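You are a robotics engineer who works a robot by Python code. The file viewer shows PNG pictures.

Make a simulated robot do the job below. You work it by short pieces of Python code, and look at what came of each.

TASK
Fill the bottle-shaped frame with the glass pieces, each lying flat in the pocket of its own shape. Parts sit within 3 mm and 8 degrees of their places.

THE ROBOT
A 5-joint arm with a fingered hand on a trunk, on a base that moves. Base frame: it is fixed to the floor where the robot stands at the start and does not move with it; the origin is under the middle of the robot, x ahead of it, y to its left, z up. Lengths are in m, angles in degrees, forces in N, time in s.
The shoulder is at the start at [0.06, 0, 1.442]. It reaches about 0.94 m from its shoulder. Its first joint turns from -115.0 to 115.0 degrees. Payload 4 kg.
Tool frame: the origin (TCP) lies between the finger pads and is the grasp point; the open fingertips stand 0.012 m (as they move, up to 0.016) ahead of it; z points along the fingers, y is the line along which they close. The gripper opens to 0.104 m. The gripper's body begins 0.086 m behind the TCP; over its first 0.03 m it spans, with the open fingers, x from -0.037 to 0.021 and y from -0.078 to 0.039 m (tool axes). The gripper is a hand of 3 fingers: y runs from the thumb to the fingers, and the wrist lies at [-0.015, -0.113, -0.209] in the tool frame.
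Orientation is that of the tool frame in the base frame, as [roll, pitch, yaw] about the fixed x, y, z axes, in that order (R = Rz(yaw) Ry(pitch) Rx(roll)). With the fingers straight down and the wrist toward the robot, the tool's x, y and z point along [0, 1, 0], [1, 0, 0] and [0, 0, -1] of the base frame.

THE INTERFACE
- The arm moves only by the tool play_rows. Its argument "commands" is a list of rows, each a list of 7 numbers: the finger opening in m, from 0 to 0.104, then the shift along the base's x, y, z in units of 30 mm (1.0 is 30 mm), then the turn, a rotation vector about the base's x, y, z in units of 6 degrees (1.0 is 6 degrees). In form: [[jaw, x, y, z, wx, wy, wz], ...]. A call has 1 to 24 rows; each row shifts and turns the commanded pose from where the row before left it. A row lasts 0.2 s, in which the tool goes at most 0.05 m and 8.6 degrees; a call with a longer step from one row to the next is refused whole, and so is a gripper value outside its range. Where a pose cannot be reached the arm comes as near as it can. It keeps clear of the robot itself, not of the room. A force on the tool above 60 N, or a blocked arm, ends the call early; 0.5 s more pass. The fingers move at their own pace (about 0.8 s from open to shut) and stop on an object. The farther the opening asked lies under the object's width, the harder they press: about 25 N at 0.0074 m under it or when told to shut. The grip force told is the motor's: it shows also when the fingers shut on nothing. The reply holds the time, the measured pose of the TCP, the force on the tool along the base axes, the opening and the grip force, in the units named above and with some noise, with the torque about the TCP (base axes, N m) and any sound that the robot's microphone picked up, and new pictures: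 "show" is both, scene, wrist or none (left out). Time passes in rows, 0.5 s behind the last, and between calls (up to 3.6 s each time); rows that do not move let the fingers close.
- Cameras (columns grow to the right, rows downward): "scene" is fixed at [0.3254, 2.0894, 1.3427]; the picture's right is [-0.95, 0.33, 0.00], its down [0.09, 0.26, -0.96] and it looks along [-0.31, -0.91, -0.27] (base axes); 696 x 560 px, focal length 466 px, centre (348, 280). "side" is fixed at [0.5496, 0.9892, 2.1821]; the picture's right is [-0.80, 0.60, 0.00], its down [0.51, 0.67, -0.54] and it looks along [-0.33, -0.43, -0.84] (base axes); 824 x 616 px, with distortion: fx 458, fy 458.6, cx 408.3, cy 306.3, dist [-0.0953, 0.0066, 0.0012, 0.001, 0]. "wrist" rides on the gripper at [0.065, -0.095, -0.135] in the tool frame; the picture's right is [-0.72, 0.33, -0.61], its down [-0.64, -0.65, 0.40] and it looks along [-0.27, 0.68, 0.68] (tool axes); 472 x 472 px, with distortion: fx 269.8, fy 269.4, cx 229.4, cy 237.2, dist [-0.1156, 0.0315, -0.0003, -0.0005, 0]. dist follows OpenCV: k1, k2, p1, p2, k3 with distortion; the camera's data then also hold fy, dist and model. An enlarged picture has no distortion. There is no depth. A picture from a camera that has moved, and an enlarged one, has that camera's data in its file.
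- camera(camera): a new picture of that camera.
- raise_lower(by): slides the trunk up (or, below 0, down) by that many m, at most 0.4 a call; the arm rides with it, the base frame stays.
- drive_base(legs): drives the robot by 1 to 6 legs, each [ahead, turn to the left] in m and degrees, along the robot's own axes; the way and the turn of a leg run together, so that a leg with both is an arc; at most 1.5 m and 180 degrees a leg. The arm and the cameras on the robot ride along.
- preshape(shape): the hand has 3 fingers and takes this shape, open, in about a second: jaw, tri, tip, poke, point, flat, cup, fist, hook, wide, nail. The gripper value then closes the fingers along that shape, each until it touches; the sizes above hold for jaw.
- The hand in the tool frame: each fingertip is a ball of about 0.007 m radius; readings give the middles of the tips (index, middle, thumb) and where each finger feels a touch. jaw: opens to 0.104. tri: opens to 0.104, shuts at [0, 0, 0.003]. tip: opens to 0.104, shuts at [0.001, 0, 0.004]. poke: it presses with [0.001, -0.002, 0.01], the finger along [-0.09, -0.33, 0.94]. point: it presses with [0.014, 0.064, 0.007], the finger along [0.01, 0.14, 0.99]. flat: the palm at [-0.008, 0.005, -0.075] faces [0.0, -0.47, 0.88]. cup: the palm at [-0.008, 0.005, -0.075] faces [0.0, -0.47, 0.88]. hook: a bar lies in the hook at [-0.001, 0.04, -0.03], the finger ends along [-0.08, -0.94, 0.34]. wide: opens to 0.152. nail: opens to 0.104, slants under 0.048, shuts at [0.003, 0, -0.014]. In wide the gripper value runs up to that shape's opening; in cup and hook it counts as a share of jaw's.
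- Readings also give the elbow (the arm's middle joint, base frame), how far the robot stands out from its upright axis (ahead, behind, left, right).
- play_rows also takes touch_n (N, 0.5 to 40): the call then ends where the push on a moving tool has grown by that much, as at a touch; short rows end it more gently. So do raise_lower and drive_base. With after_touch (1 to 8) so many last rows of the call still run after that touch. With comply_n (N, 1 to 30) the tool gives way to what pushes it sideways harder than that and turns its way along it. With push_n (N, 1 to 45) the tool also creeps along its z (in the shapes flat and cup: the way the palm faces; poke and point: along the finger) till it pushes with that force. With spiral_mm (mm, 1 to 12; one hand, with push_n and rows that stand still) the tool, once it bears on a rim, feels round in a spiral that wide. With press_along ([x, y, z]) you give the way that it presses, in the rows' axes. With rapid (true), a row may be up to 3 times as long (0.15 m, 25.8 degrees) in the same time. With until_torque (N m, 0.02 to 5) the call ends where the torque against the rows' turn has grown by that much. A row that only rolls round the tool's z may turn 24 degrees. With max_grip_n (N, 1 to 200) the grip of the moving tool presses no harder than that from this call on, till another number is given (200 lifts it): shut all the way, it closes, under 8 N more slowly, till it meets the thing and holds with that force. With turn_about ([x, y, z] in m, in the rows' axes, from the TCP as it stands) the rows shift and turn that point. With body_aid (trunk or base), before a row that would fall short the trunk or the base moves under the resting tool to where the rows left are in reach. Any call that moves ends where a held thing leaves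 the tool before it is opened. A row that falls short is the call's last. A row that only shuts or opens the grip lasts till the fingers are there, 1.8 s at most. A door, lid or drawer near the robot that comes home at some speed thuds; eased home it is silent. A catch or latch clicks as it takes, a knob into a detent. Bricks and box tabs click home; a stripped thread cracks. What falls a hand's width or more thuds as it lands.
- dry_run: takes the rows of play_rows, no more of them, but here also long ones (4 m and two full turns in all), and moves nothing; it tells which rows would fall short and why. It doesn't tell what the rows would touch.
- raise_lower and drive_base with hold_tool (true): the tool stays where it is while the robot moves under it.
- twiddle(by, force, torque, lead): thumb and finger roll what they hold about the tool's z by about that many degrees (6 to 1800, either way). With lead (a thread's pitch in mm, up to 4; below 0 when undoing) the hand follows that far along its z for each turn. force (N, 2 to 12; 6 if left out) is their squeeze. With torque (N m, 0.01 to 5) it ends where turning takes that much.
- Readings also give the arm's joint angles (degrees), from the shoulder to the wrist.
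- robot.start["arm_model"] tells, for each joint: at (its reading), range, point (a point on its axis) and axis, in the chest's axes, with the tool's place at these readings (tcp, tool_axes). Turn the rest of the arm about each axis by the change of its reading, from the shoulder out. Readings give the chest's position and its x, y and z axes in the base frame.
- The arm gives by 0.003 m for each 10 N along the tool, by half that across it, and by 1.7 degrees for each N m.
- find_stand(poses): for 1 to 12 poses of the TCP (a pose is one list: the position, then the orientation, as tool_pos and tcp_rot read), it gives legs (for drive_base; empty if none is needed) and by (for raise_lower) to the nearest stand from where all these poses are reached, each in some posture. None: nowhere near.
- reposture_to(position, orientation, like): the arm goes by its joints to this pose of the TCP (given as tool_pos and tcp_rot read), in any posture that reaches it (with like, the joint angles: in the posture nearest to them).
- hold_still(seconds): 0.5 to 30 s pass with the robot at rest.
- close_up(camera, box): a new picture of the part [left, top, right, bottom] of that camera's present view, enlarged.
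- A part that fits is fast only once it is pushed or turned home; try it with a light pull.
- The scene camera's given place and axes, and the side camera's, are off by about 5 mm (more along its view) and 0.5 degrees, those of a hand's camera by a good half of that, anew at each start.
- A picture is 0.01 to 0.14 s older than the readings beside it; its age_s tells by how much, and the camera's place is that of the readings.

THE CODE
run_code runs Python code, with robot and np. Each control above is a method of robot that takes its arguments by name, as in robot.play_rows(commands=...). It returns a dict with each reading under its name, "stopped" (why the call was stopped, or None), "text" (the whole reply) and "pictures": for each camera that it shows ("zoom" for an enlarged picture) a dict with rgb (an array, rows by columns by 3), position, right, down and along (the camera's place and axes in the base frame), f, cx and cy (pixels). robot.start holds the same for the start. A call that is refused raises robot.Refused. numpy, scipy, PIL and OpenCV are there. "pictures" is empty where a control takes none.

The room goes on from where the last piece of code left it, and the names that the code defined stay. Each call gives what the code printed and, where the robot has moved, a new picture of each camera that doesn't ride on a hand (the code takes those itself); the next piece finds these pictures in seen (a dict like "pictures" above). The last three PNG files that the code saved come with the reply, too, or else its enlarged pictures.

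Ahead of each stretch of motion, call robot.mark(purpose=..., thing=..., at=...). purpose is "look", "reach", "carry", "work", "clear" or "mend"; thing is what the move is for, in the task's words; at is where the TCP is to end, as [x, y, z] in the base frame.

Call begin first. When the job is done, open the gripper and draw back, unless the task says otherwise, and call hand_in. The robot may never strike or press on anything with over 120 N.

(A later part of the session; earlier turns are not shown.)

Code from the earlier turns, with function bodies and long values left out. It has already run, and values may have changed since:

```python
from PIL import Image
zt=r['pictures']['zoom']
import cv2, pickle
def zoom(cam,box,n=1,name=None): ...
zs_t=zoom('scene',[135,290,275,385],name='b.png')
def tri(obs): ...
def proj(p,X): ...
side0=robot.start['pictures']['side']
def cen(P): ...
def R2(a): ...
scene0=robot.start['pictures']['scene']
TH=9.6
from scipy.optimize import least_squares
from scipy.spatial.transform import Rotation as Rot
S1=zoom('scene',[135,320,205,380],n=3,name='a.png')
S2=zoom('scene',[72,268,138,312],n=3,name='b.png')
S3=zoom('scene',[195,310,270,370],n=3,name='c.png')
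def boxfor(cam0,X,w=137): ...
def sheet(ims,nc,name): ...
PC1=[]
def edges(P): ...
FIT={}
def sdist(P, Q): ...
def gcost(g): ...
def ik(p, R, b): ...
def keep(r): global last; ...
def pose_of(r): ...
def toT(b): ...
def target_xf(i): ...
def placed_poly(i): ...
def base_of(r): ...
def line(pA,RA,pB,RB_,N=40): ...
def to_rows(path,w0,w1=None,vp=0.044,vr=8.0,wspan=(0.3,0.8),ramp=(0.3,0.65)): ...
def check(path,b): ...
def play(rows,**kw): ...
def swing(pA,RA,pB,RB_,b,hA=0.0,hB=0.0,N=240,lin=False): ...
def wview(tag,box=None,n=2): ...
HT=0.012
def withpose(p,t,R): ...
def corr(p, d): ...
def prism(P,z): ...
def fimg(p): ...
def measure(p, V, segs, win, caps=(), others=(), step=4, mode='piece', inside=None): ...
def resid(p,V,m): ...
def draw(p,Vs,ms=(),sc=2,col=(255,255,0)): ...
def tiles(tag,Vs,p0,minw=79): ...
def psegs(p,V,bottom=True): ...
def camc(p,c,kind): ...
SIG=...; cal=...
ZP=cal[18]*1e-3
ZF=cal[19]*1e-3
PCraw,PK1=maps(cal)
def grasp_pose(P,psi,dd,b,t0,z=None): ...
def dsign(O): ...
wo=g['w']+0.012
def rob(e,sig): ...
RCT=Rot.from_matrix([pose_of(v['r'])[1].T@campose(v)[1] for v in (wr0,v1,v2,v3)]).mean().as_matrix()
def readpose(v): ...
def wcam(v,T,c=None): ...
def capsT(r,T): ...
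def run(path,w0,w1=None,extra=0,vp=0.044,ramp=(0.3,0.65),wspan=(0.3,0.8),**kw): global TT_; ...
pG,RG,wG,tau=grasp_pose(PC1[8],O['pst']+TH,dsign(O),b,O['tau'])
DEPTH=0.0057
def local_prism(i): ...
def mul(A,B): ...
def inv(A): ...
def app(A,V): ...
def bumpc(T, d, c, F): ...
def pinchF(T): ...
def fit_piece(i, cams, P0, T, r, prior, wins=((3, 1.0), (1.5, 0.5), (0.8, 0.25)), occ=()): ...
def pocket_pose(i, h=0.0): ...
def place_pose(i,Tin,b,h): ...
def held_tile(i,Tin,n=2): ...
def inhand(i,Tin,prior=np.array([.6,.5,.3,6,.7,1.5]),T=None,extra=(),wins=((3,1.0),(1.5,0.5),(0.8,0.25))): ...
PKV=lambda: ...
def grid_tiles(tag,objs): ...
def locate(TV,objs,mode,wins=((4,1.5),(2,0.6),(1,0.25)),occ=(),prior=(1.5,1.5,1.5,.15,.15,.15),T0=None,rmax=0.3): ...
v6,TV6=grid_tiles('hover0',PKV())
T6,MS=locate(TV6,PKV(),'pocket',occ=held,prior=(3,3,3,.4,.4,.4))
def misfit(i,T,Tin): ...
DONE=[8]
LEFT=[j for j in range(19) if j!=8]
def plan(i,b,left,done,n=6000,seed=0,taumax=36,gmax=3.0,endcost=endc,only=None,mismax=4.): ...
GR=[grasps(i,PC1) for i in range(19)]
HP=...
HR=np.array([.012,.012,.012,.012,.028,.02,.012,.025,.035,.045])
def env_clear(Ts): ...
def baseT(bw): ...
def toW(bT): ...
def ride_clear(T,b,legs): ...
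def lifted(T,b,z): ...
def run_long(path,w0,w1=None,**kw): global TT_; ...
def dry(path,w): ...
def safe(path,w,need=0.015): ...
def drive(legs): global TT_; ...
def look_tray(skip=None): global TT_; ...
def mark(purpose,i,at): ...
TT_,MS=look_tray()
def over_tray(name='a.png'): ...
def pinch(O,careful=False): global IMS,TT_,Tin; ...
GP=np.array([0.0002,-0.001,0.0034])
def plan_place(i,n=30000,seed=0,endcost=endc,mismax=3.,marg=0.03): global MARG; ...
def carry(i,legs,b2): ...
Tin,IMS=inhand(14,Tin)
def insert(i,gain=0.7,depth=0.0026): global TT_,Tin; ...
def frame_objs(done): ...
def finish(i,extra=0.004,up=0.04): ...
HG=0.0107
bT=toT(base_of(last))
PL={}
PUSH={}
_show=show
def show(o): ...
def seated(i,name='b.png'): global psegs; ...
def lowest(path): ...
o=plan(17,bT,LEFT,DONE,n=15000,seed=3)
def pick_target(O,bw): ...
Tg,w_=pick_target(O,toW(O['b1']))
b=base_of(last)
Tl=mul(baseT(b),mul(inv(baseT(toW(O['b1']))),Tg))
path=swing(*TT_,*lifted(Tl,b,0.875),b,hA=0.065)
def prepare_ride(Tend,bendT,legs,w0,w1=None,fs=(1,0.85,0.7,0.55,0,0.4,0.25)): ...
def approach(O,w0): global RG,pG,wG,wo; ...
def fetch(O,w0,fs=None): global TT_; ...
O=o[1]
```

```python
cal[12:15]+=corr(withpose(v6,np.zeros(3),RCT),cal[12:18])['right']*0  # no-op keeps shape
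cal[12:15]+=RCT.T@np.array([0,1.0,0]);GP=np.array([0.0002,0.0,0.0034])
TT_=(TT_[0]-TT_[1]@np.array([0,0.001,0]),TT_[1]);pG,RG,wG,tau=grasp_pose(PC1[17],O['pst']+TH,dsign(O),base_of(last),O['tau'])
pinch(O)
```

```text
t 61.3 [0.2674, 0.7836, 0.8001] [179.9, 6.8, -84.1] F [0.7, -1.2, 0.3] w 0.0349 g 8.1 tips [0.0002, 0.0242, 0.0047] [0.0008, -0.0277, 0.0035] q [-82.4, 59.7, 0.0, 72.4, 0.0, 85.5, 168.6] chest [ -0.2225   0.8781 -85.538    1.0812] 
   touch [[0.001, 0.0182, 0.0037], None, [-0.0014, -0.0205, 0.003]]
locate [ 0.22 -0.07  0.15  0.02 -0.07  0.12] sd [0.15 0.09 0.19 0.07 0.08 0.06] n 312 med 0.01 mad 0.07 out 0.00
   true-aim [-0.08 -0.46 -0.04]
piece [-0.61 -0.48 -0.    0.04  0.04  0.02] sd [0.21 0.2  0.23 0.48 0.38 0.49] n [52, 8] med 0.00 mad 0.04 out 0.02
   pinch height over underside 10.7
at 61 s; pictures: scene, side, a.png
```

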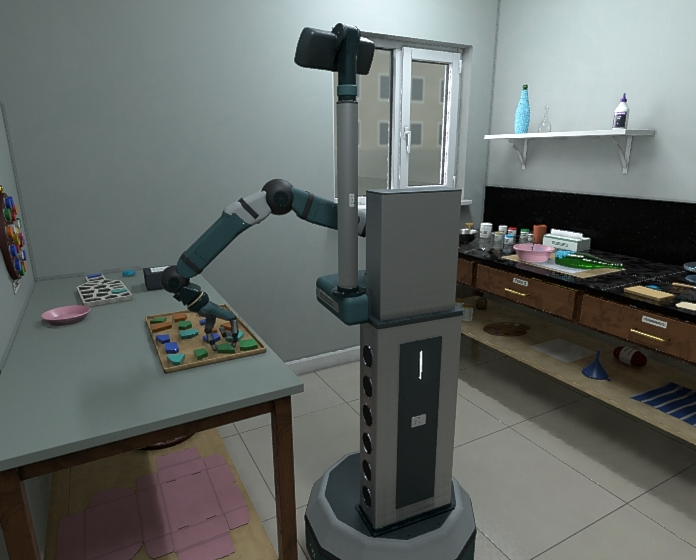

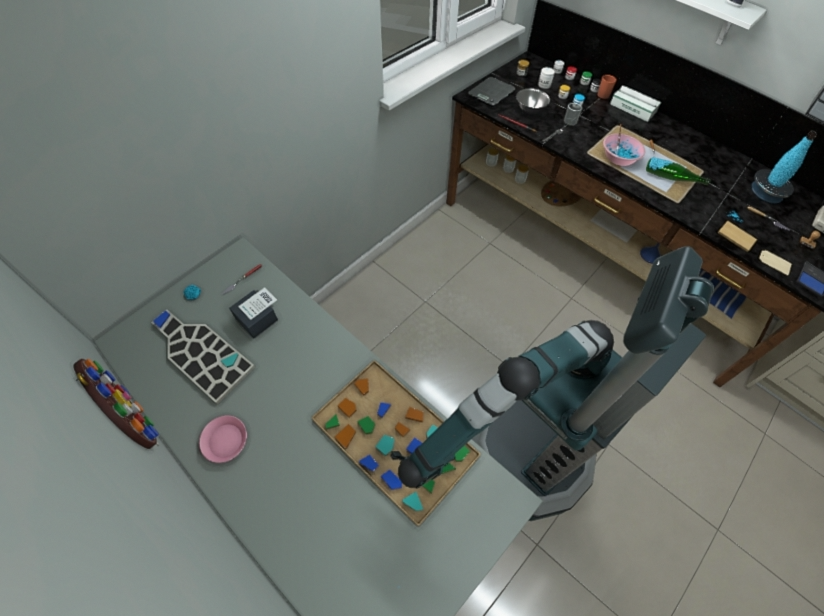

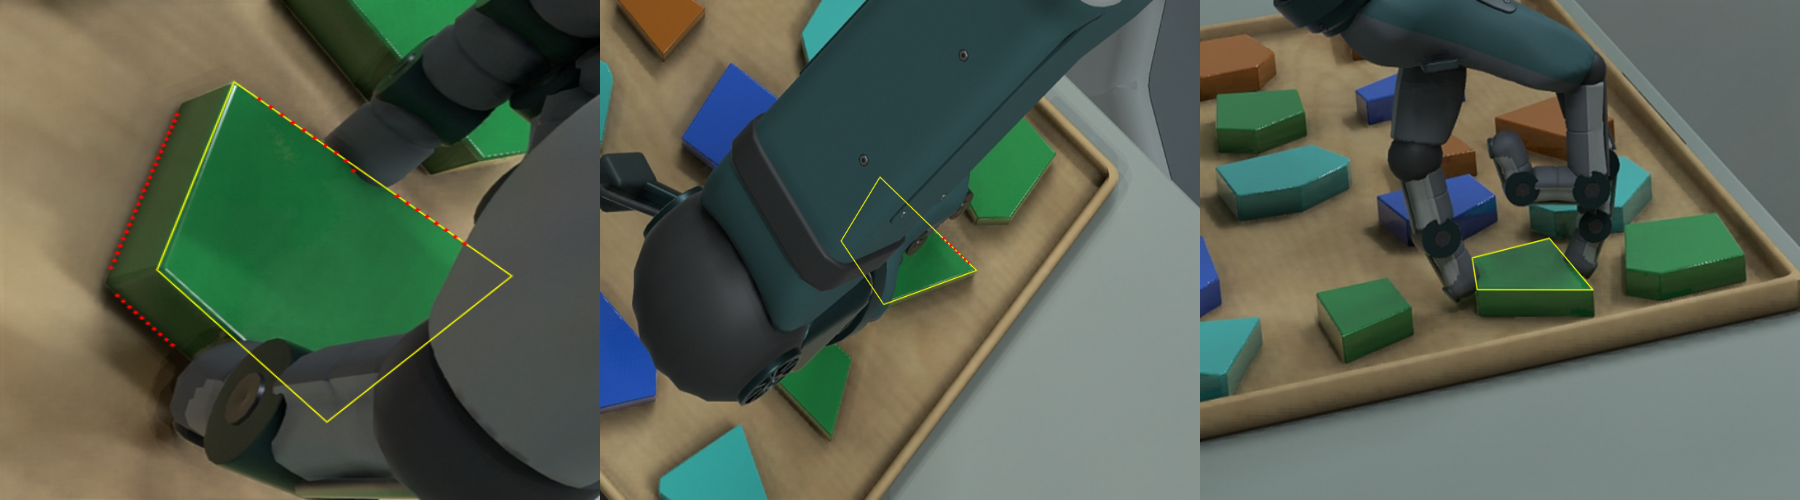

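```python
def hover(i,h=0.005,dtilt=0.0):
    b=base_of(last);Tp,tl=place_pose(i,Tin,b,h);print('tilt %.1f'%tl,ik(*Tp,b)[0].round(0));assert abs(tl)<6
    far=np.linalg.norm((Tp[0]-TT_[0])[:2])+0.2*Rot.from_matrix(Tp[1]@TT_[1].T).magnitude()
    path=swing(*TT_,*Tp,b,hA=(max(0.0,0.90-TT_[0][2])*1.3 if far>0.08 else -0.01),hB=0.08 if far>0.08 else 0.025)
    lw=lowest(path);assert lw.min()>min(lw[-1],lw[0])-0.001,lw.min()
    safe(path,0.0);rows=to_rows(path,0.0,vp=0.048)
    return run_long(path,0.0) if len(rows)>22 else run(path,0.0,vp=0.048 if far>0.08 else 0.025,extra=2)
def look_frame(i,done,side=True,wins=((3,1.2),(1.5,0.5),(1,0.25))):
    global TT_,Tin,IMS
    objs,occ0=frame_objs(done);v,TV=grid_tiles('f',objs)
    T,MS=locate(TV,objs,'pocket',occ=lambda T:occ0+[app(mul(T,Tin),local_prism(i))],prior=(2,2,2,.15,.15,.15),wins=wins);print('   true-aim',((T[0]-TT_[0])*1e3).round(2),np.degrees(Rot.from_matrix(T[1]@TT_[1].T).as_rotvec()).round(2))
    TT_=T;ex=[]
    if side: s_=zoom('side',boxfor(side0,T[0],100));fimg(s_);ex=[camc(s_,cal,'side')]
    Tin,IMS=inhand(i,Tin,T=T,extra=ex,wins=((2,0.7),(0.8,0.25)),prior=np.array([.4,.4,.2,4,.6,1.2]))
    sheet([cv2.resize(x,(700,600)) for x in IMS],2,'a.png')
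    return misfit(i,T,Tin)
def deliver(i,**kw):
    global Tin,IMS
    legs,b2=plan_place(i,**kw);carry(i,legs,b2)
    Tin,IMS=inhand(i,Tin)
    Tp,_=place_pose(i,Tin,base_of(last),0.005)
    if np.linalg.norm((Tp[0]-TT_[0])[:2])<0.05 and Rot.from_matrix(Tp[1]@TT_[1].T).magnitude()<0.2: look_frame(i,DONE,side=False,wins=((4,1.5),(2,0.6),(1,0.25)))
    hover(i);return look_frame(i,DONE)
g_,low=deliver(17)
```

```text
place plan cost 4.5 az -8.8 rho 0.67 mis 0.1 [[0.882, 15.929]] [ -0.03    0.024 -79.209] clear 0.043
ride f 0.85 z 0.878 box 0.10 wall 0.19
   q min [-82.  50.  51.  40.  16.] max [-71.  62.  74.  88. 169.] box 0.547 wall 0.306 every row is in reach
t 66.3 [0.5003, 0.6529, 0.8783] [-168.4, -6.8, 61.2] F [-0.8, -0.3, -0.1] w 0.0345 g 8.7 tips [0.0002, 0.0242, 0.0047] [0.0002, -0.0257, 0.0034] q [-70.7, 62.1, 0.0, 50.8, 0.0, 40.7, 15.4] chest [ -0.2223   0.878  -85.538    1.0812] 
   read-aim [1.45 0.02 0.3 ] [0.   0.1  0.12]
t 71.0 [0.7214, -0.0028, 0.878] [-168.4, -6.7, 76.9] F [-0.1, 0.9, -1.1] w 0.034 g 7.2 tips [0.0002, 0.0242, 0.0047] [0.0002, -0.0257, 0.0034] q [-70.7, 62.1, 0.0, 50.9, 0.0, 40.7, 15.5] chest [ -0.0337   0.0165 -69.849    1.081 ] 
   landed [ -0.03    0.022 -79.449] error [-1. -2.] -0.2 clear 0.044
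piece [ 0.04 -0.05 -0.04  1.28  0.28  0.16] sd [0.23 0.16 0.29 1.85 0.65 0.71] n [51] med 0.04 mad 0.04 out 0.00
tilt 1.5 [-71.  71.  47.  25. -11.]
   q min [-71.  61.  47.  25. -11.] max [-71.  71.  51.  41.  16.] box 0.116 wall 0.145 every row is in reach
t 73.5 [0.7678, -0.0183, 0.8177] [179.6, 6.6, 99.3] F [-0.3, 1.0, 0.1] w 0.0328 g 7.8 tips [0.0002, 0.0242, 0.0047] [0.0002, -0.0257, 0.0034] q [-70.7, 71.5, 0.0, 45.3, 0.0, 25.3, -10.7] chest [ -0.0337   0.0166 -69.8363   1.081 ] 
   read-aim [ 0.91  0.59 -0.28] [ 0.    0.03 -0.18]
locate [-0.67 -0.41 -0.73 -0.08  0.    0.02] sd [0.06 0.06 0.12 0.05 0.11 0.04] n 729 med -0.06 mad 0.07 out 0.00
   true-aim [ 0.21  0.01 -1.19] [-0.05  0.   -0.14]
piece [-0.02  0.32 -0.14  0.91  0.01  0.17] sd [0.2  0.17 0.18 0.98 0.52 0.65] n [51, 31] med 0.06 mad 0.14 out 0.00
   off [0.1  0.54 3.71] rot [2.33 0.41 0.04] gaps [1.1  1.51 0.7  0.51] low 2.3
at 74 s; pictures: scene, side, a.png
```

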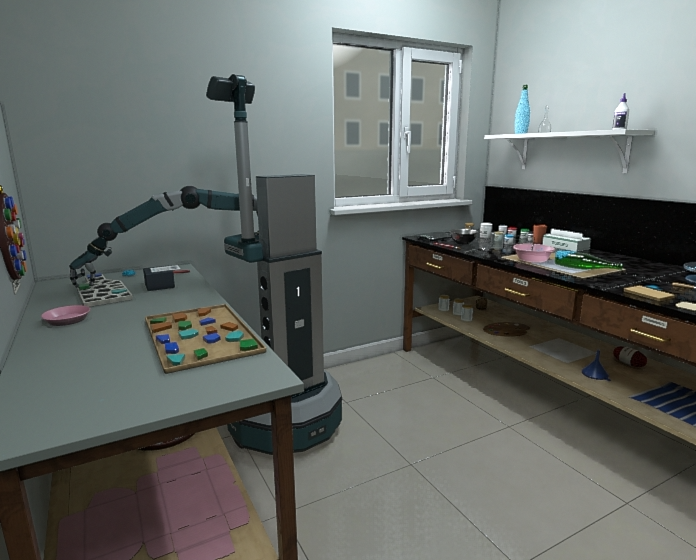

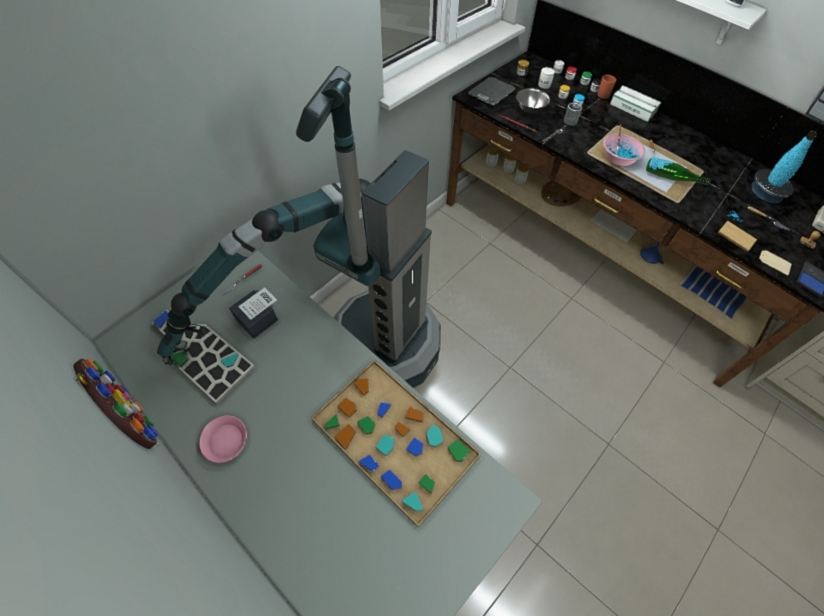

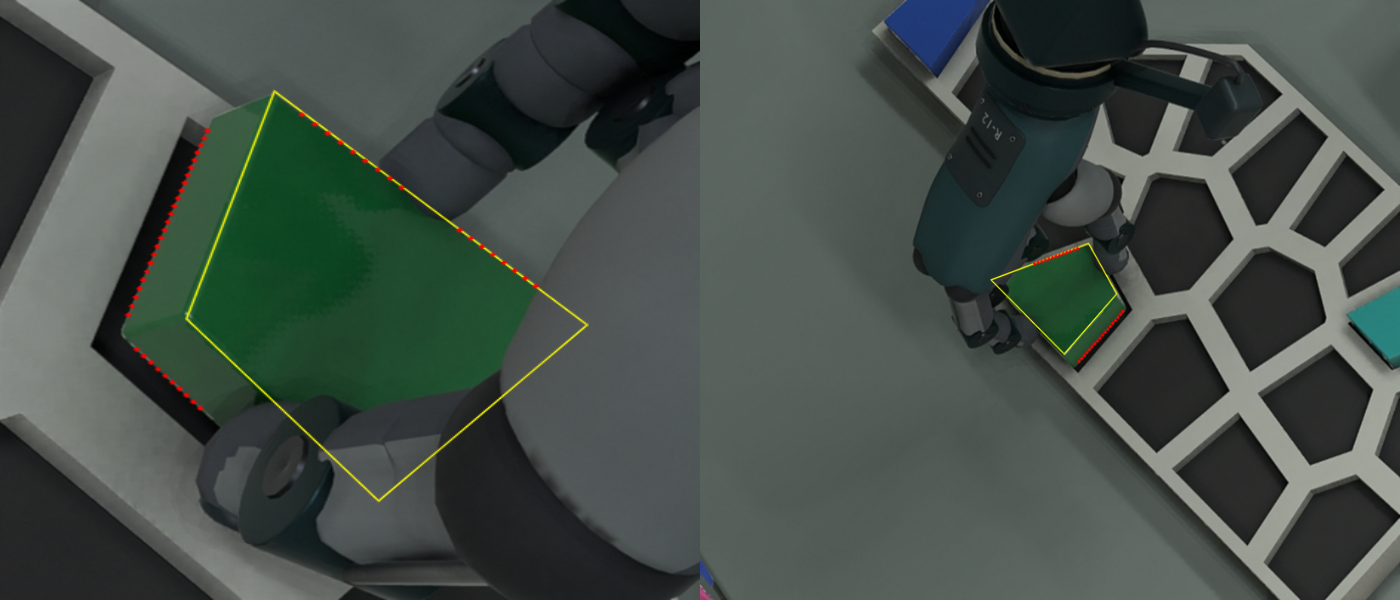

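```python
def finish(i,extra=0.004,shift=0.0):
    global TT_
    up=0.878-TT_[0][2];mark('clear',i,TT_[0]+[0,0,up]);w=wG+extra
    sh=pinchF(TT_)[:,0]*shift;b=base_of(last)
    rows=[[w,*map(float,sh/0.03),0,0,0],[w,0,0,0,0,0,0],[w,0,0,0.003/0.03,0,0,0]]
    p1=TT_[0]+sh+[0,0,0.003];p2=p1+[0,0,up-0.003]
    rows+=to_rows(line(p1,TT_[1],p2,TT_[1]),w,vp=0.035,ramp=(0.35,0.8))
    play(rows);TT_=(p2,TT_[1]);seated(i,'b.png');DONE.append(i);LEFT.remove(i)
    global wnow;wnow=w
def put(i,lim=-0.0003,depth=0.0022,gain=0.7,**kw):
    hi=insert(i,gain,depth);print('highest corner %.1f'%(hi*1e3));Image.fromarray(IMS[0]).save('a.png')
    if hi<lim: finish(i,**kw)
put(17)
```

```text
t 74.7 [0.7665, -0.0194, 0.8123] [179.6, 6.6, 99.3] F [-0.8, -0.5, -0.2] w 0.0328 g 8.0 tips [0.0002, 0.0242, 0.0047] [0.0002, -0.0257, 0.0034] q [-70.7, 71.7, 0.0, 45.8, 0.0, 24.7, -10.7] chest [ -0.0337   0.0166 -69.8363   1.081 ] 
locate [-0.29  0.26  0.12 -0.1  -0.    0.  ] sd [0.06 0.06 0.12 0.05 0.12 0.04] n 689 med -0.06 mad 0.07 out 0.00
piece [-0.09 -0.01 -0.03 -1.62  0.03  0.21] sd [0.3  0.4  0.28 1.43 0.67 0.93] n [18] med 0.01 mad 0.04 out 0.06
   off [-1.26 -0.02 -0.71] rot [0.7  0.24 0.24] gaps [-0.35  0.55  2.03  0.45] low -1.2
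highest corner -0.4
t 77.1 [0.7658, -0.017, 0.8788] [179.6, 6.5, 99.4] F [0.7, 0.6, -0.6] w 0.0421 g 0.0 tips [-0.0003, 0.0297, 0.0049] [0.0007, -0.0296, 0.0027] q [-70.8, 65.1, 0.0, 47.7, 0.0, 29.5, -10.7] chest [ -0.0337   0.0166 -69.8363   1.081 ] 
seated? shift [-0.  -0.2  1.2] tilt [-0.7  0.3 -0.3] [24, 24]
at 77 s; pictures: scene, side, a.png, b.png
```

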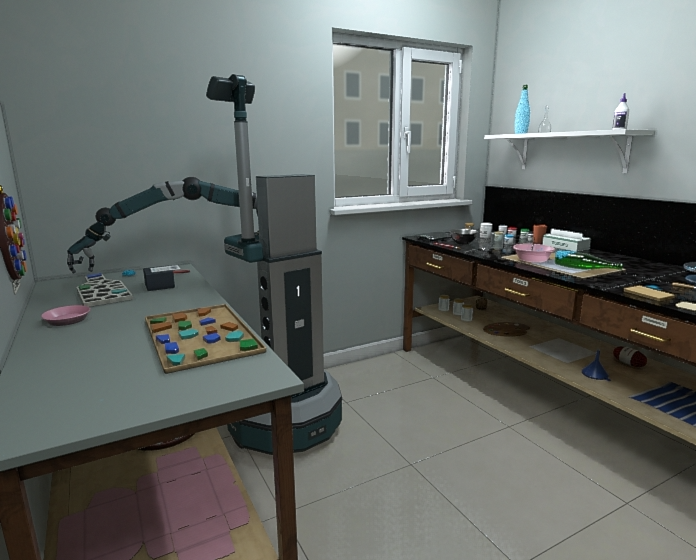

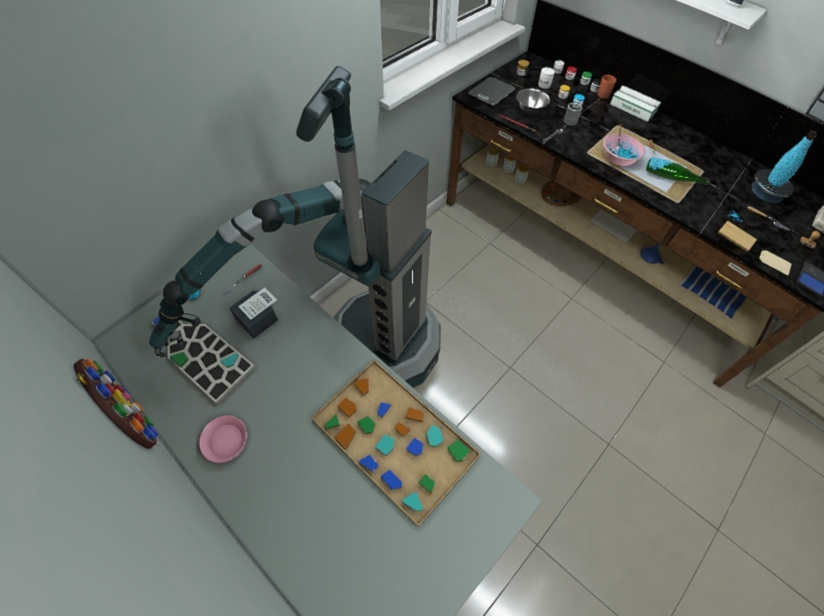

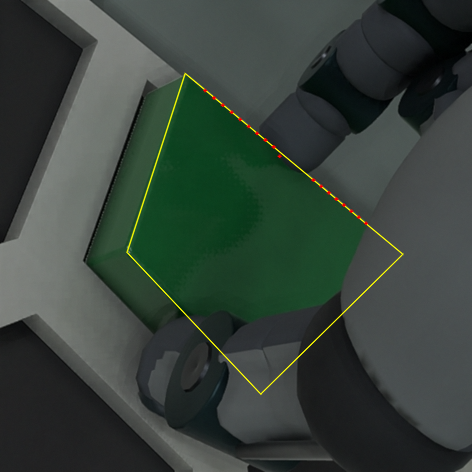

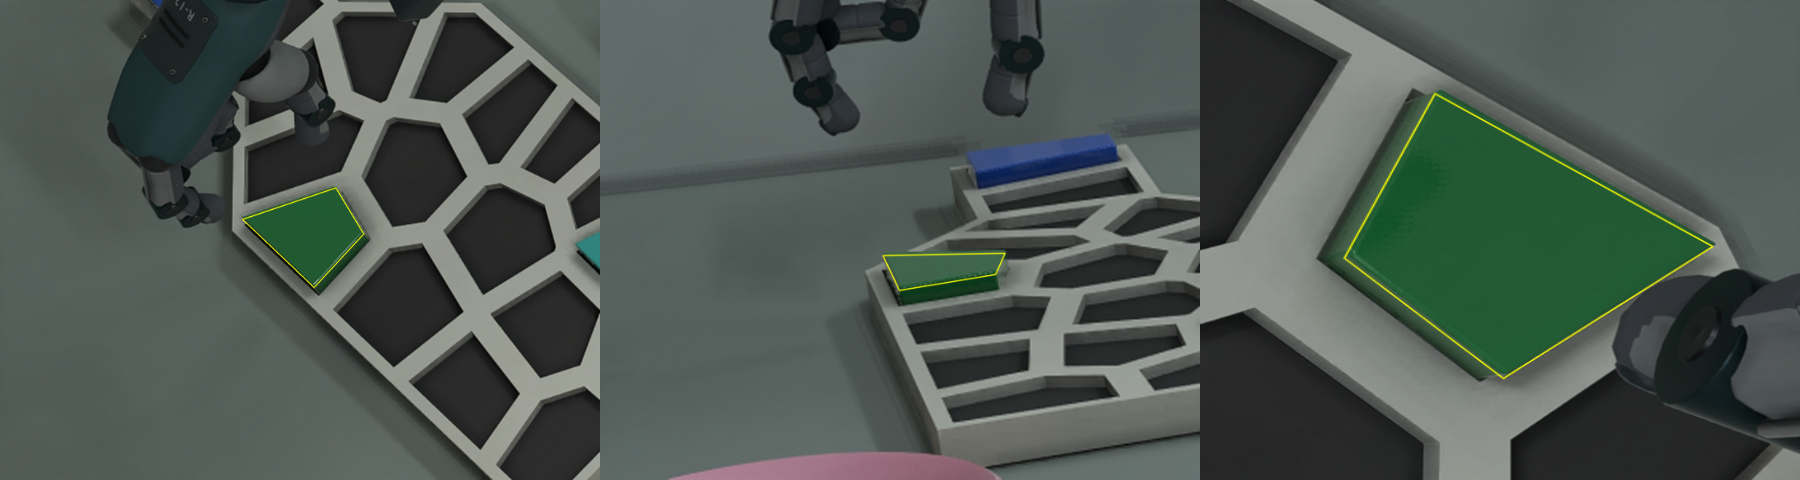

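```python
# tie the scene camera to the frame as well, for the seat checks
def refit_scene():
    global SIG
    x=cal[6:12].copy()
    for winmm,sig in((2.5,1),(1.2,0.3)):
        OB=[];c=cal.copy();c[6:12]=x
        for p in(S2,):
            fimg(p);pp=camc(p,c,'scene')
            for j,V in PKV().items():
                n=len(V)//2;m=measure(pp,V,[(a,(a+1)%n) for a in range(n)],winmm*1e-3*pp['f']/2.0,mode='pocket',inside=proj(pp,V[:n].mean(0))[0])
                if len(m): OB.append((p,V,m))
        for p in(S1,S3):
            pp=camc(p,c,'scene')
            for j in range(19):
                V=prism(PC1[j],ZP);m=measure(pp,V,psegs(pp,V,False),winmm*1e-3*pp['f']/1.5)
                if len(m): OB.append((p,V,m))
        raw=lambda x:np.concatenate([resid(corr(p,x),V,m) for p,V,m in OB])
        print('before',np.median(np.abs(raw(x))),end=' ');x=least_squares(lambda x:np.r_[rob(raw(x),sig),(x-cal[6:12])/[5,5,8,.5,.5,.5]],x).x;print(x.round(2),np.median(np.abs(raw(x))))
    cal[6:12]=x
refit_scene();seated(17);seated(14,'c.png')
print('rim z',[tri([(camc(zt,cal,'side'),*a),(camc(zs_t,cal,'scene'),*b_)])[0][2].round(4) for a,b_ in [((336,20),(450,117)),((122,216),(54,179)),((485,590),(150,435)),((695,341),(649,331))]])
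PUSH[18]=True;bT=toT(base_of(last))
o=plan(18,bT,LEFT,DONE,n=15000,seed=3)
for x in o[:3]: show(x);print('   rim room',x['g']['cl'][19])
```

```text
before 0.11193026512766566 [-4.54  0.09  9.13  0.16 -0.32  0.23] 0.07420468326815256
before 0.0743629559335306 [-4.51 -0.    9.66  0.15 -0.33  0.24] 0.06617108013596366
seated? shift [-0.  -0.   1.4] tilt [-0.8  0.3 -0.3] [24, 24]
seated? shift [-0.3 -0.1  1.5] tilt [-0.6  0.1 -0.4] [26, 24]
rim z [np.float64(0.7935), np.float64(0.7933), np.float64(0.7949), np.float64(0.7951)]
p18 cost 12.8 g 0.1(a7 off0 vm20 cl43) tau -7 flip 1 psf -0 az -19/-10 rho 0.58/0.65 mis -0.2 [[-0.94, -11.22]] [ -0.11   0.96 -90.66] [[0.86, 12.62]] [ -0.03   0.1  -78.04]
      room index/thumb [30.2 40.9]
   rim room -0.005979462203863986
p18 cost 12.9 g 0.1(a7 off0 vm20 cl43) tau -9 flip 1 psf -0 az -21/-12 rho 0.55/0.66 mis 0.0 [[-0.94, -16.33]] [ -0.07   0.96 -95.77] [[0.83, 17.7]] [ -0.03   0.13 -78.07]
      room index/thumb [30.2 40.9]
   rim room -0.005979462203863986
p18 cost 12.9 g 0.2(a7 off1 vm21 cl42) tau -7 flip 1 psf -0 az -19/-9 rho 0.60/0.66 mis 0.0 [[-0.94, -8.55]] [ -0.13   0.96 -87.98] [[0.87, 8.81]] [ -0.04   0.1  -79.17]
      room index/thumb [31.2 41.7]
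   rim room -0.006033603653037719
at 77 s; pictures: b.png, c.png
```

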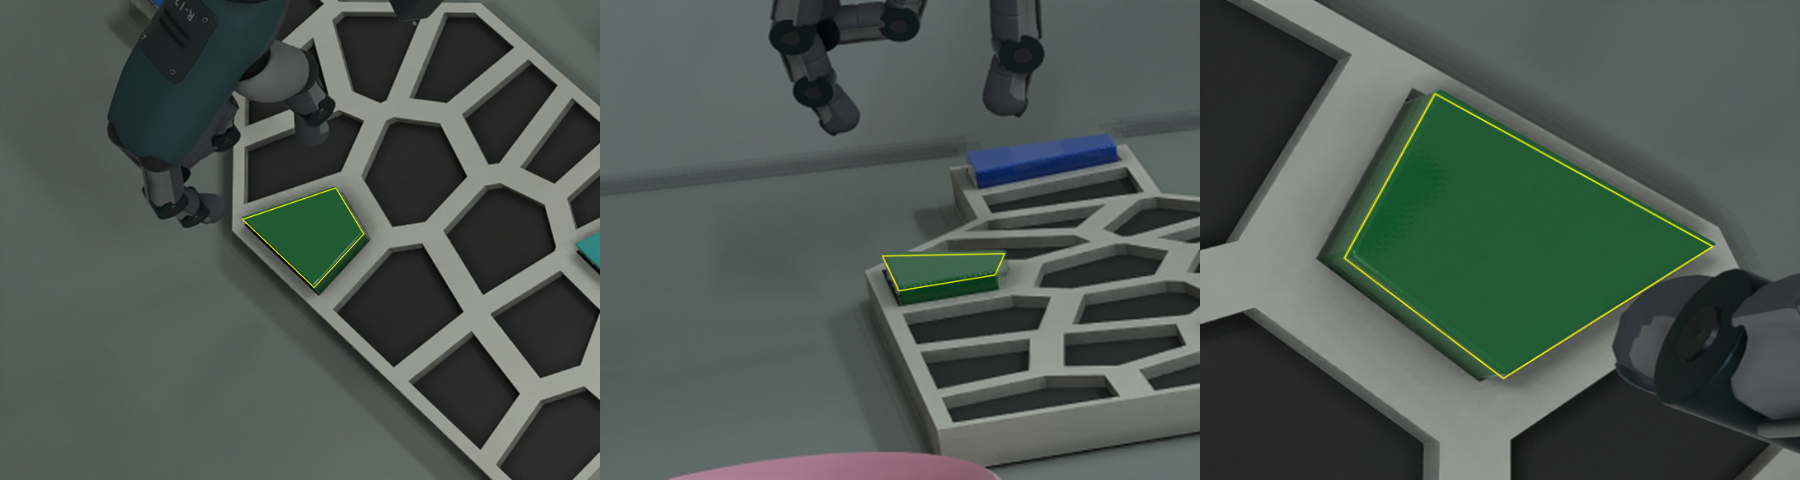

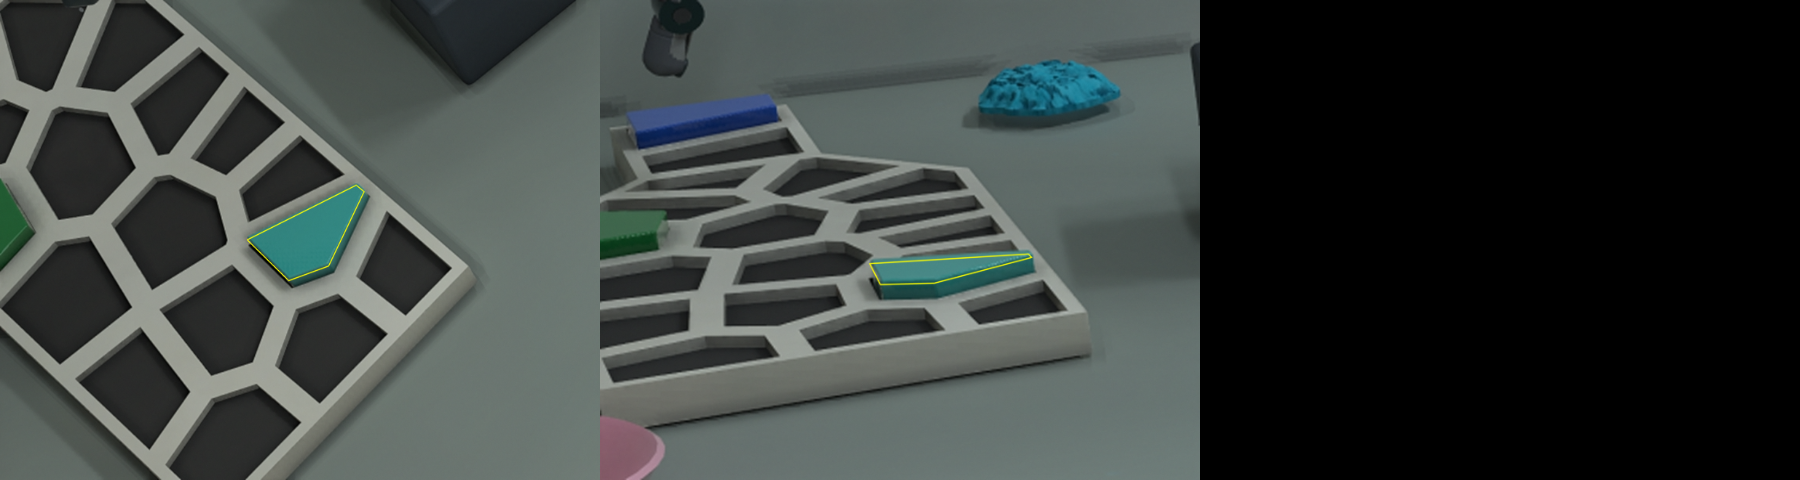

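```python
ds=[]
for z in TV6:
    pp=wcam(z,T6) ; 
cal_old=cal.copy();cal_old[12:15]-=RCT.T@np.array([0,1.0,0])
for z in TV6:
    pp=wcam(z,T6,cal_old)
    for j in (1,2,3,4,11):
        V=prism(PK1[j],ZF);n=len(V)//2;V[n:,2]=ZF-0.005;_,N,_=edges(PK1[j])
        for k in range(n):
            dv=pp['position']-V[k];cs=-(N[k]@dv[:2])/np.linalg.norm(dv)
            if cs<0.3: continue
            m=measure(pp,V,[(n+k,n+(k+1)%n)],5,mode='pocket',inside=proj(pp,V[n:].mean(0))[0])
            if len(m)>5:
                def f(d): W=V.copy();W[n:,2]=ZF-d[0]*1e-3;return resid(pp,W,m)
                ds.append(least_squares(f,[5.],loss='cauchy',f_scale=0.2).x[0])
print(np.round(ds,2))
objs,occ0=frame_objs(DONE);v,TV=grid_tiles('f',objs);T,MS=locate(TV,objs,'pocket',occ=occ0)
P0=pocket_pose(17,-0.005);z=tiles('s',{17:app(P0,local_prism(17))},wcam(v,T))[0];fimg(z)
cams=[wcam(z,T),camc(zoom('side',boxfor(side0,P0[0],90)),cal,'side'),camc(zoom('scene',boxfor(scene0,P0[0],60)),cal,'scene')]
ps=psegs;psegs=lambda p,V,bottom=True:ps(p,V,False)
P,MS=fit_piece(17,cams,P0,(P0[0],T[1]),last,np.array([1,1,3,3,3,2.]));psegs=ps;print((P[0][2]-ZF)*1e3)
```

```text
[4.9  5.   4.87 4.81 4.07 4.79 4.87 4.78 4.88 4.18]
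locate [-0.68 -0.76 -0.25 -0.16 -0.04 -0.01] sd [0.16 0.1  0.15 0.06 0.11 0.03] n 731 med -0.05 mad 0.07 out 0.00
piece [-0.48  0.1   0.61 -0.88  0.65 -0.56] sd [0.54 0.5  0.66 1.59 1.24 0.99] n [17, 13, 23] med 0.01 mad 0.03 out 0.00
7.607556532061688
at 77 s; pictures: 394_zoom.png, 395_zoom.png, 396_zoom.png
```

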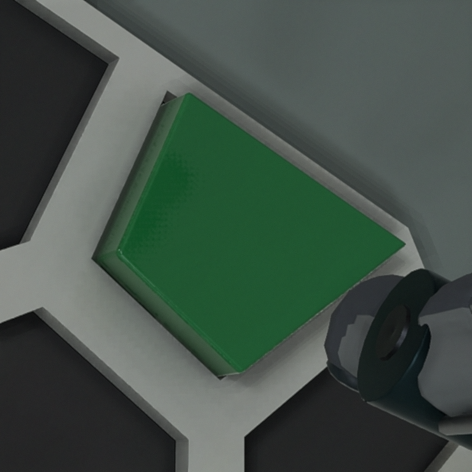

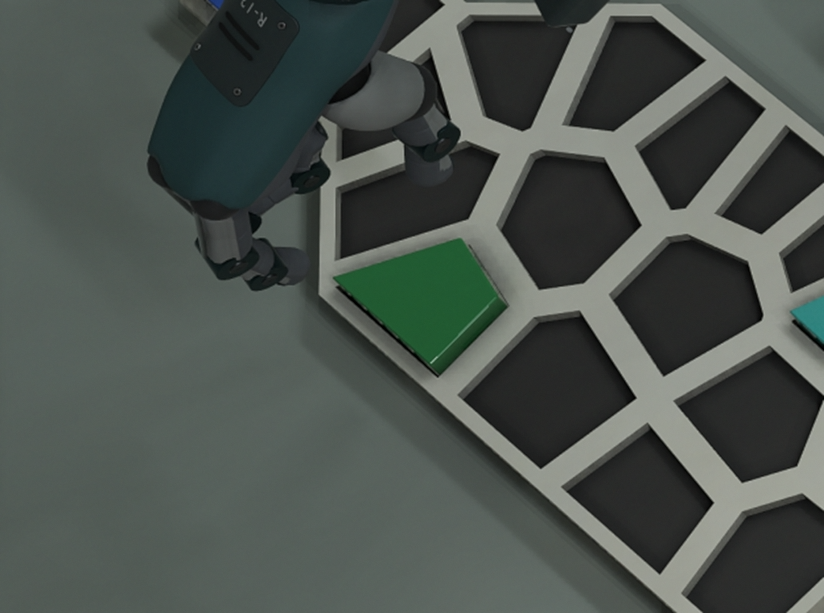

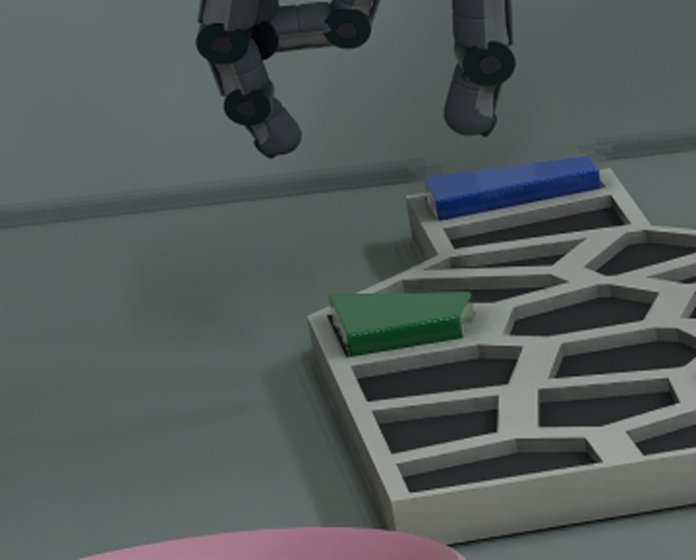

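```python
DEPTH=0.0048
O=o[0];O['cl']=0.0065
fetch(O,wnow)
print(wo,wG,pinchF(TT_)[:,0])
```

```text
ride f 0.35 z 0.878 box 0.04 wall 0.25
   q min [-71.  56.  48.  29. -11.] max [-68.  65.  62.  51.  52.] box 0.070 wall 0.146 every row is in reach
t 79.9 [0.6574, -0.0261, 0.8779] [-150.2, -9.1, 37.0] F [-0.6, -0.8, 0.2] w 0.0421 g 0.0 tips [-0.0003, 0.0297, 0.0049] [0.0007, -0.0296, 0.0027] q [-67.7, 55.6, 0.0, 62.0, 0.0, 50.8, 51.5] chest [ -0.0337   0.0165 -69.8363   1.081 ] 
   read-aim [ 0.07 -0.   -0.1 ] [ 0.04 -0.15  0.15]
t 84.9 [0.4029, 0.7416, 0.8779] [-150.3, -9.1, 25.5] F [0.4, -0.2, -0.4] w 0.0421 g 0.0 tips [-0.0003, 0.0297, 0.0049] [0.0007, -0.0296, 0.0027] q [-67.7, 55.6, 0.0, 62.0, 0.0, 50.8, 51.5] chest [ -0.2677   0.922  -81.4024   1.0817] 
   landed [ -0.11    0.954 -91.002] error [ 1. -3.] -0.3 clear 0.077
grasp tau -7.2 w 46.5 open 56.5 [-72.  57.  78.  82. 168.]
   q min [-72.  48.  62.  51.  52.] max [-68.  56.  80.  85. 168.] box 0.631 wall 0.370 every row is in reach
t 88.9 [0.2001, 0.7783, 0.817] [179.8, 7.4, -90.2] F [0.1, 0.5, -1.4] w 0.0548 g 0.0 tips [0.0001, 0.0347, 0.0036] [0.0002, -0.0357, 0.0027] q [-71.7, 55.0, 0.0, 79.0, 0.0, 83.8, 167.9] chest [ -0.2677   0.9221 -81.408    1.0817] 
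   read-aim [-0.35 -0.22  1.17] [ 0.19  0.2  -0.17]
locate [ 0.54 -0.63 -0.36  0.07  0.01  0.08] sd [0.16 0.11 0.24 0.11 0.12 0.08] n 163 med -0.04 mad 0.07 out 0.00
   true-aim [-0.04 -0.46  0.51]
0.05645659415931263 0.04645659415931263 [-1.      0.0014  0.    ]
at 89 s; pictures: scene, side, a.png
```

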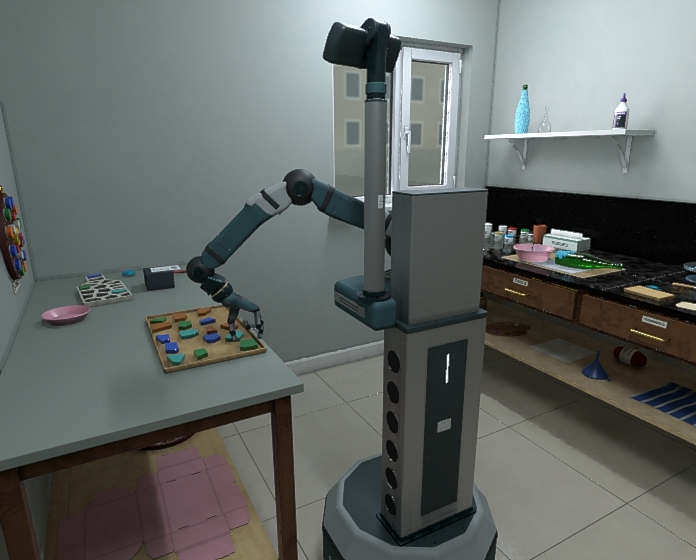

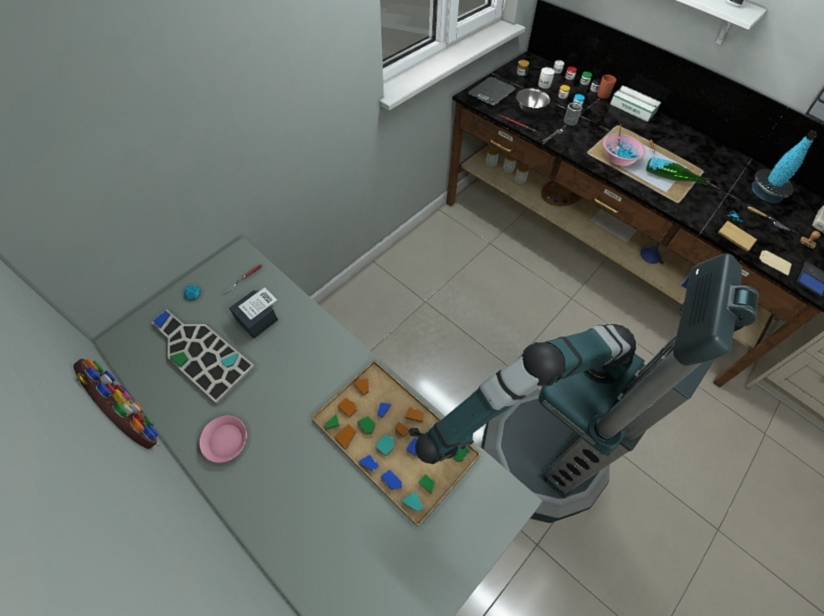

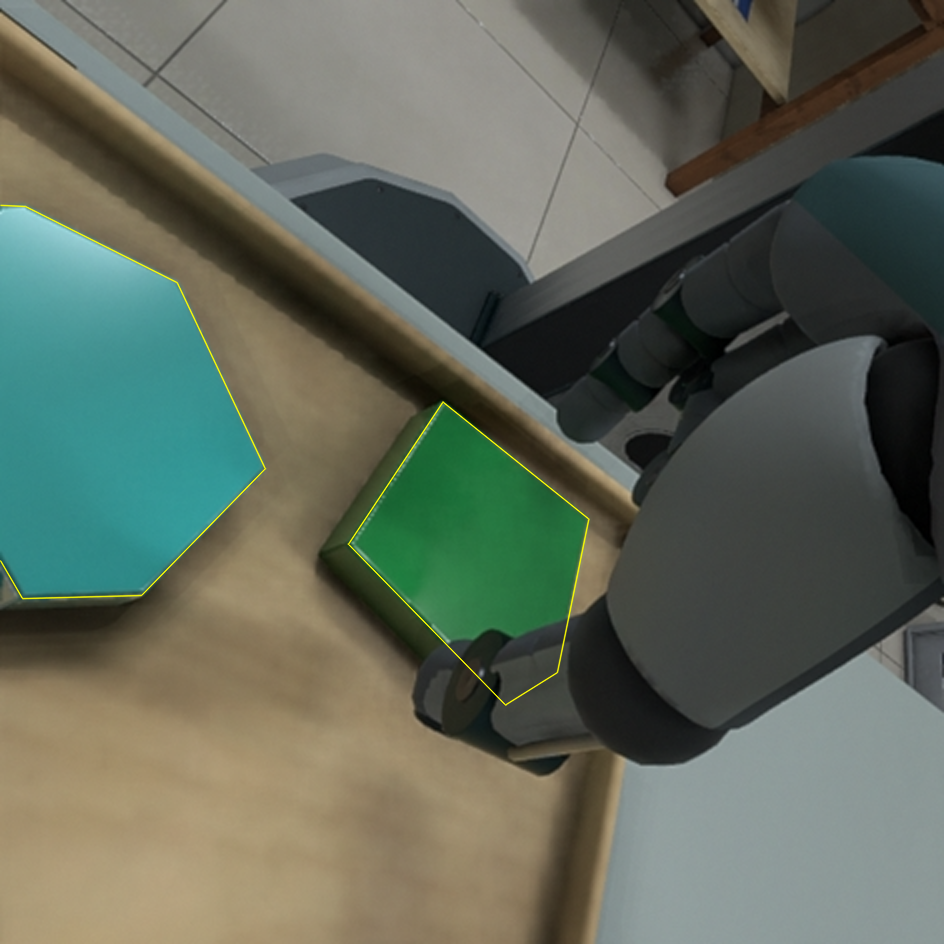

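```python
def slide_in(O,sgn,total=0.015):
    global TT_,pG,RG,wG
    i=O['i'];e=pinchF((pG,RG))[:,0]*sgn;p0=pG.copy();k=total/0.015
    P2=PC1[i]+e[:2]*total;pG,RG,wG,tau=grasp_pose(P2,O['pst']+TH,dsign(O),base_of(last),O['tau'])
    way=[p0+e*s*1e-3+[0,0,z*1e-3] for s,z in((1,11),(2.5,7.8),(5,7),(7.5+(k-1)*5,6.5),(10+(k-1)*10,4.5),(12.5+(k-1)*15,2))]+[pG]
    rv=np.degrees(Rot.from_matrix(RG@TT_[1].T).as_rotvec())/6/len(way);rows=[];p=TT_[0]
    for q in way: rows.append([wo,*map(float,(q-p)/0.03),*map(float,rv)]);p=q
    r=play(rows,touch_n=4);TT_=(pG,RG) if not r['stopped'] else pose_of(r);PC1[i]=P2
    a,ca,cb=FIT[i][0],0,0
    return r
r=slide_in(O,-1)
TT_,_=look_tray(skip=18)
P0=(np.r_[cen(PC1[18])-[0.005,0],ZP],np.eye(3));z=held_tile(18,mul(inv(TT_),P0));fimg(z)
P,MS=fit_piece(18,[wcam(z,TT_)],P0,TT_,last,np.array([4,3,.1,.1,.1,6]),wins=((5,2),(3,1),(1.5,.5),(.8,.25)))
Image.fromarray(draw(wcam(z,TT_),[app(P,local_prism(18))[:5]],MS)).save('a.png')
Image.fromarray(zoom('scene',boxfor(scene0,P0[0],60))['rgb']).save('b.png')
```

```text
t 90.8 [0.2118, 0.7796, 0.8031] [-179.7, 7.1, -89.8] F [-0.6, 0.1, 0.5] w 0.0553 g 0.2 tips [0.0001, 0.0347, 0.0036] [0.0002, -0.0357, 0.0027] q [-72.1, 57.7, 0.0, 75.9, 0.0, 83.7, 168.2] chest [ -0.2675   0.9222 -81.408    1.0817] STOP stopped in row 7: the force on the tool changed by as much as was asked; the commanded pose now lies on the row's line, as far along as the tool got
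locate [-0.09 -0.48 -0.01  0.01  0.    0.01] sd [0.24 0.12 0.36 0.12 0.12 0.11] n 102 med -0.00 mad 0.05 out 0.00
   true-aim [-0.52 -0.03 -0.32]
piece [ 1.96  0.01 -0.01  0.    0.01 -0.84] sd [0.18 0.35 0.1  0.1  0.1  0.72] n [51] med 0.07 mad 0.07 out 0.02
at 91 s; pictures: scene, side, a.png, b.png
```

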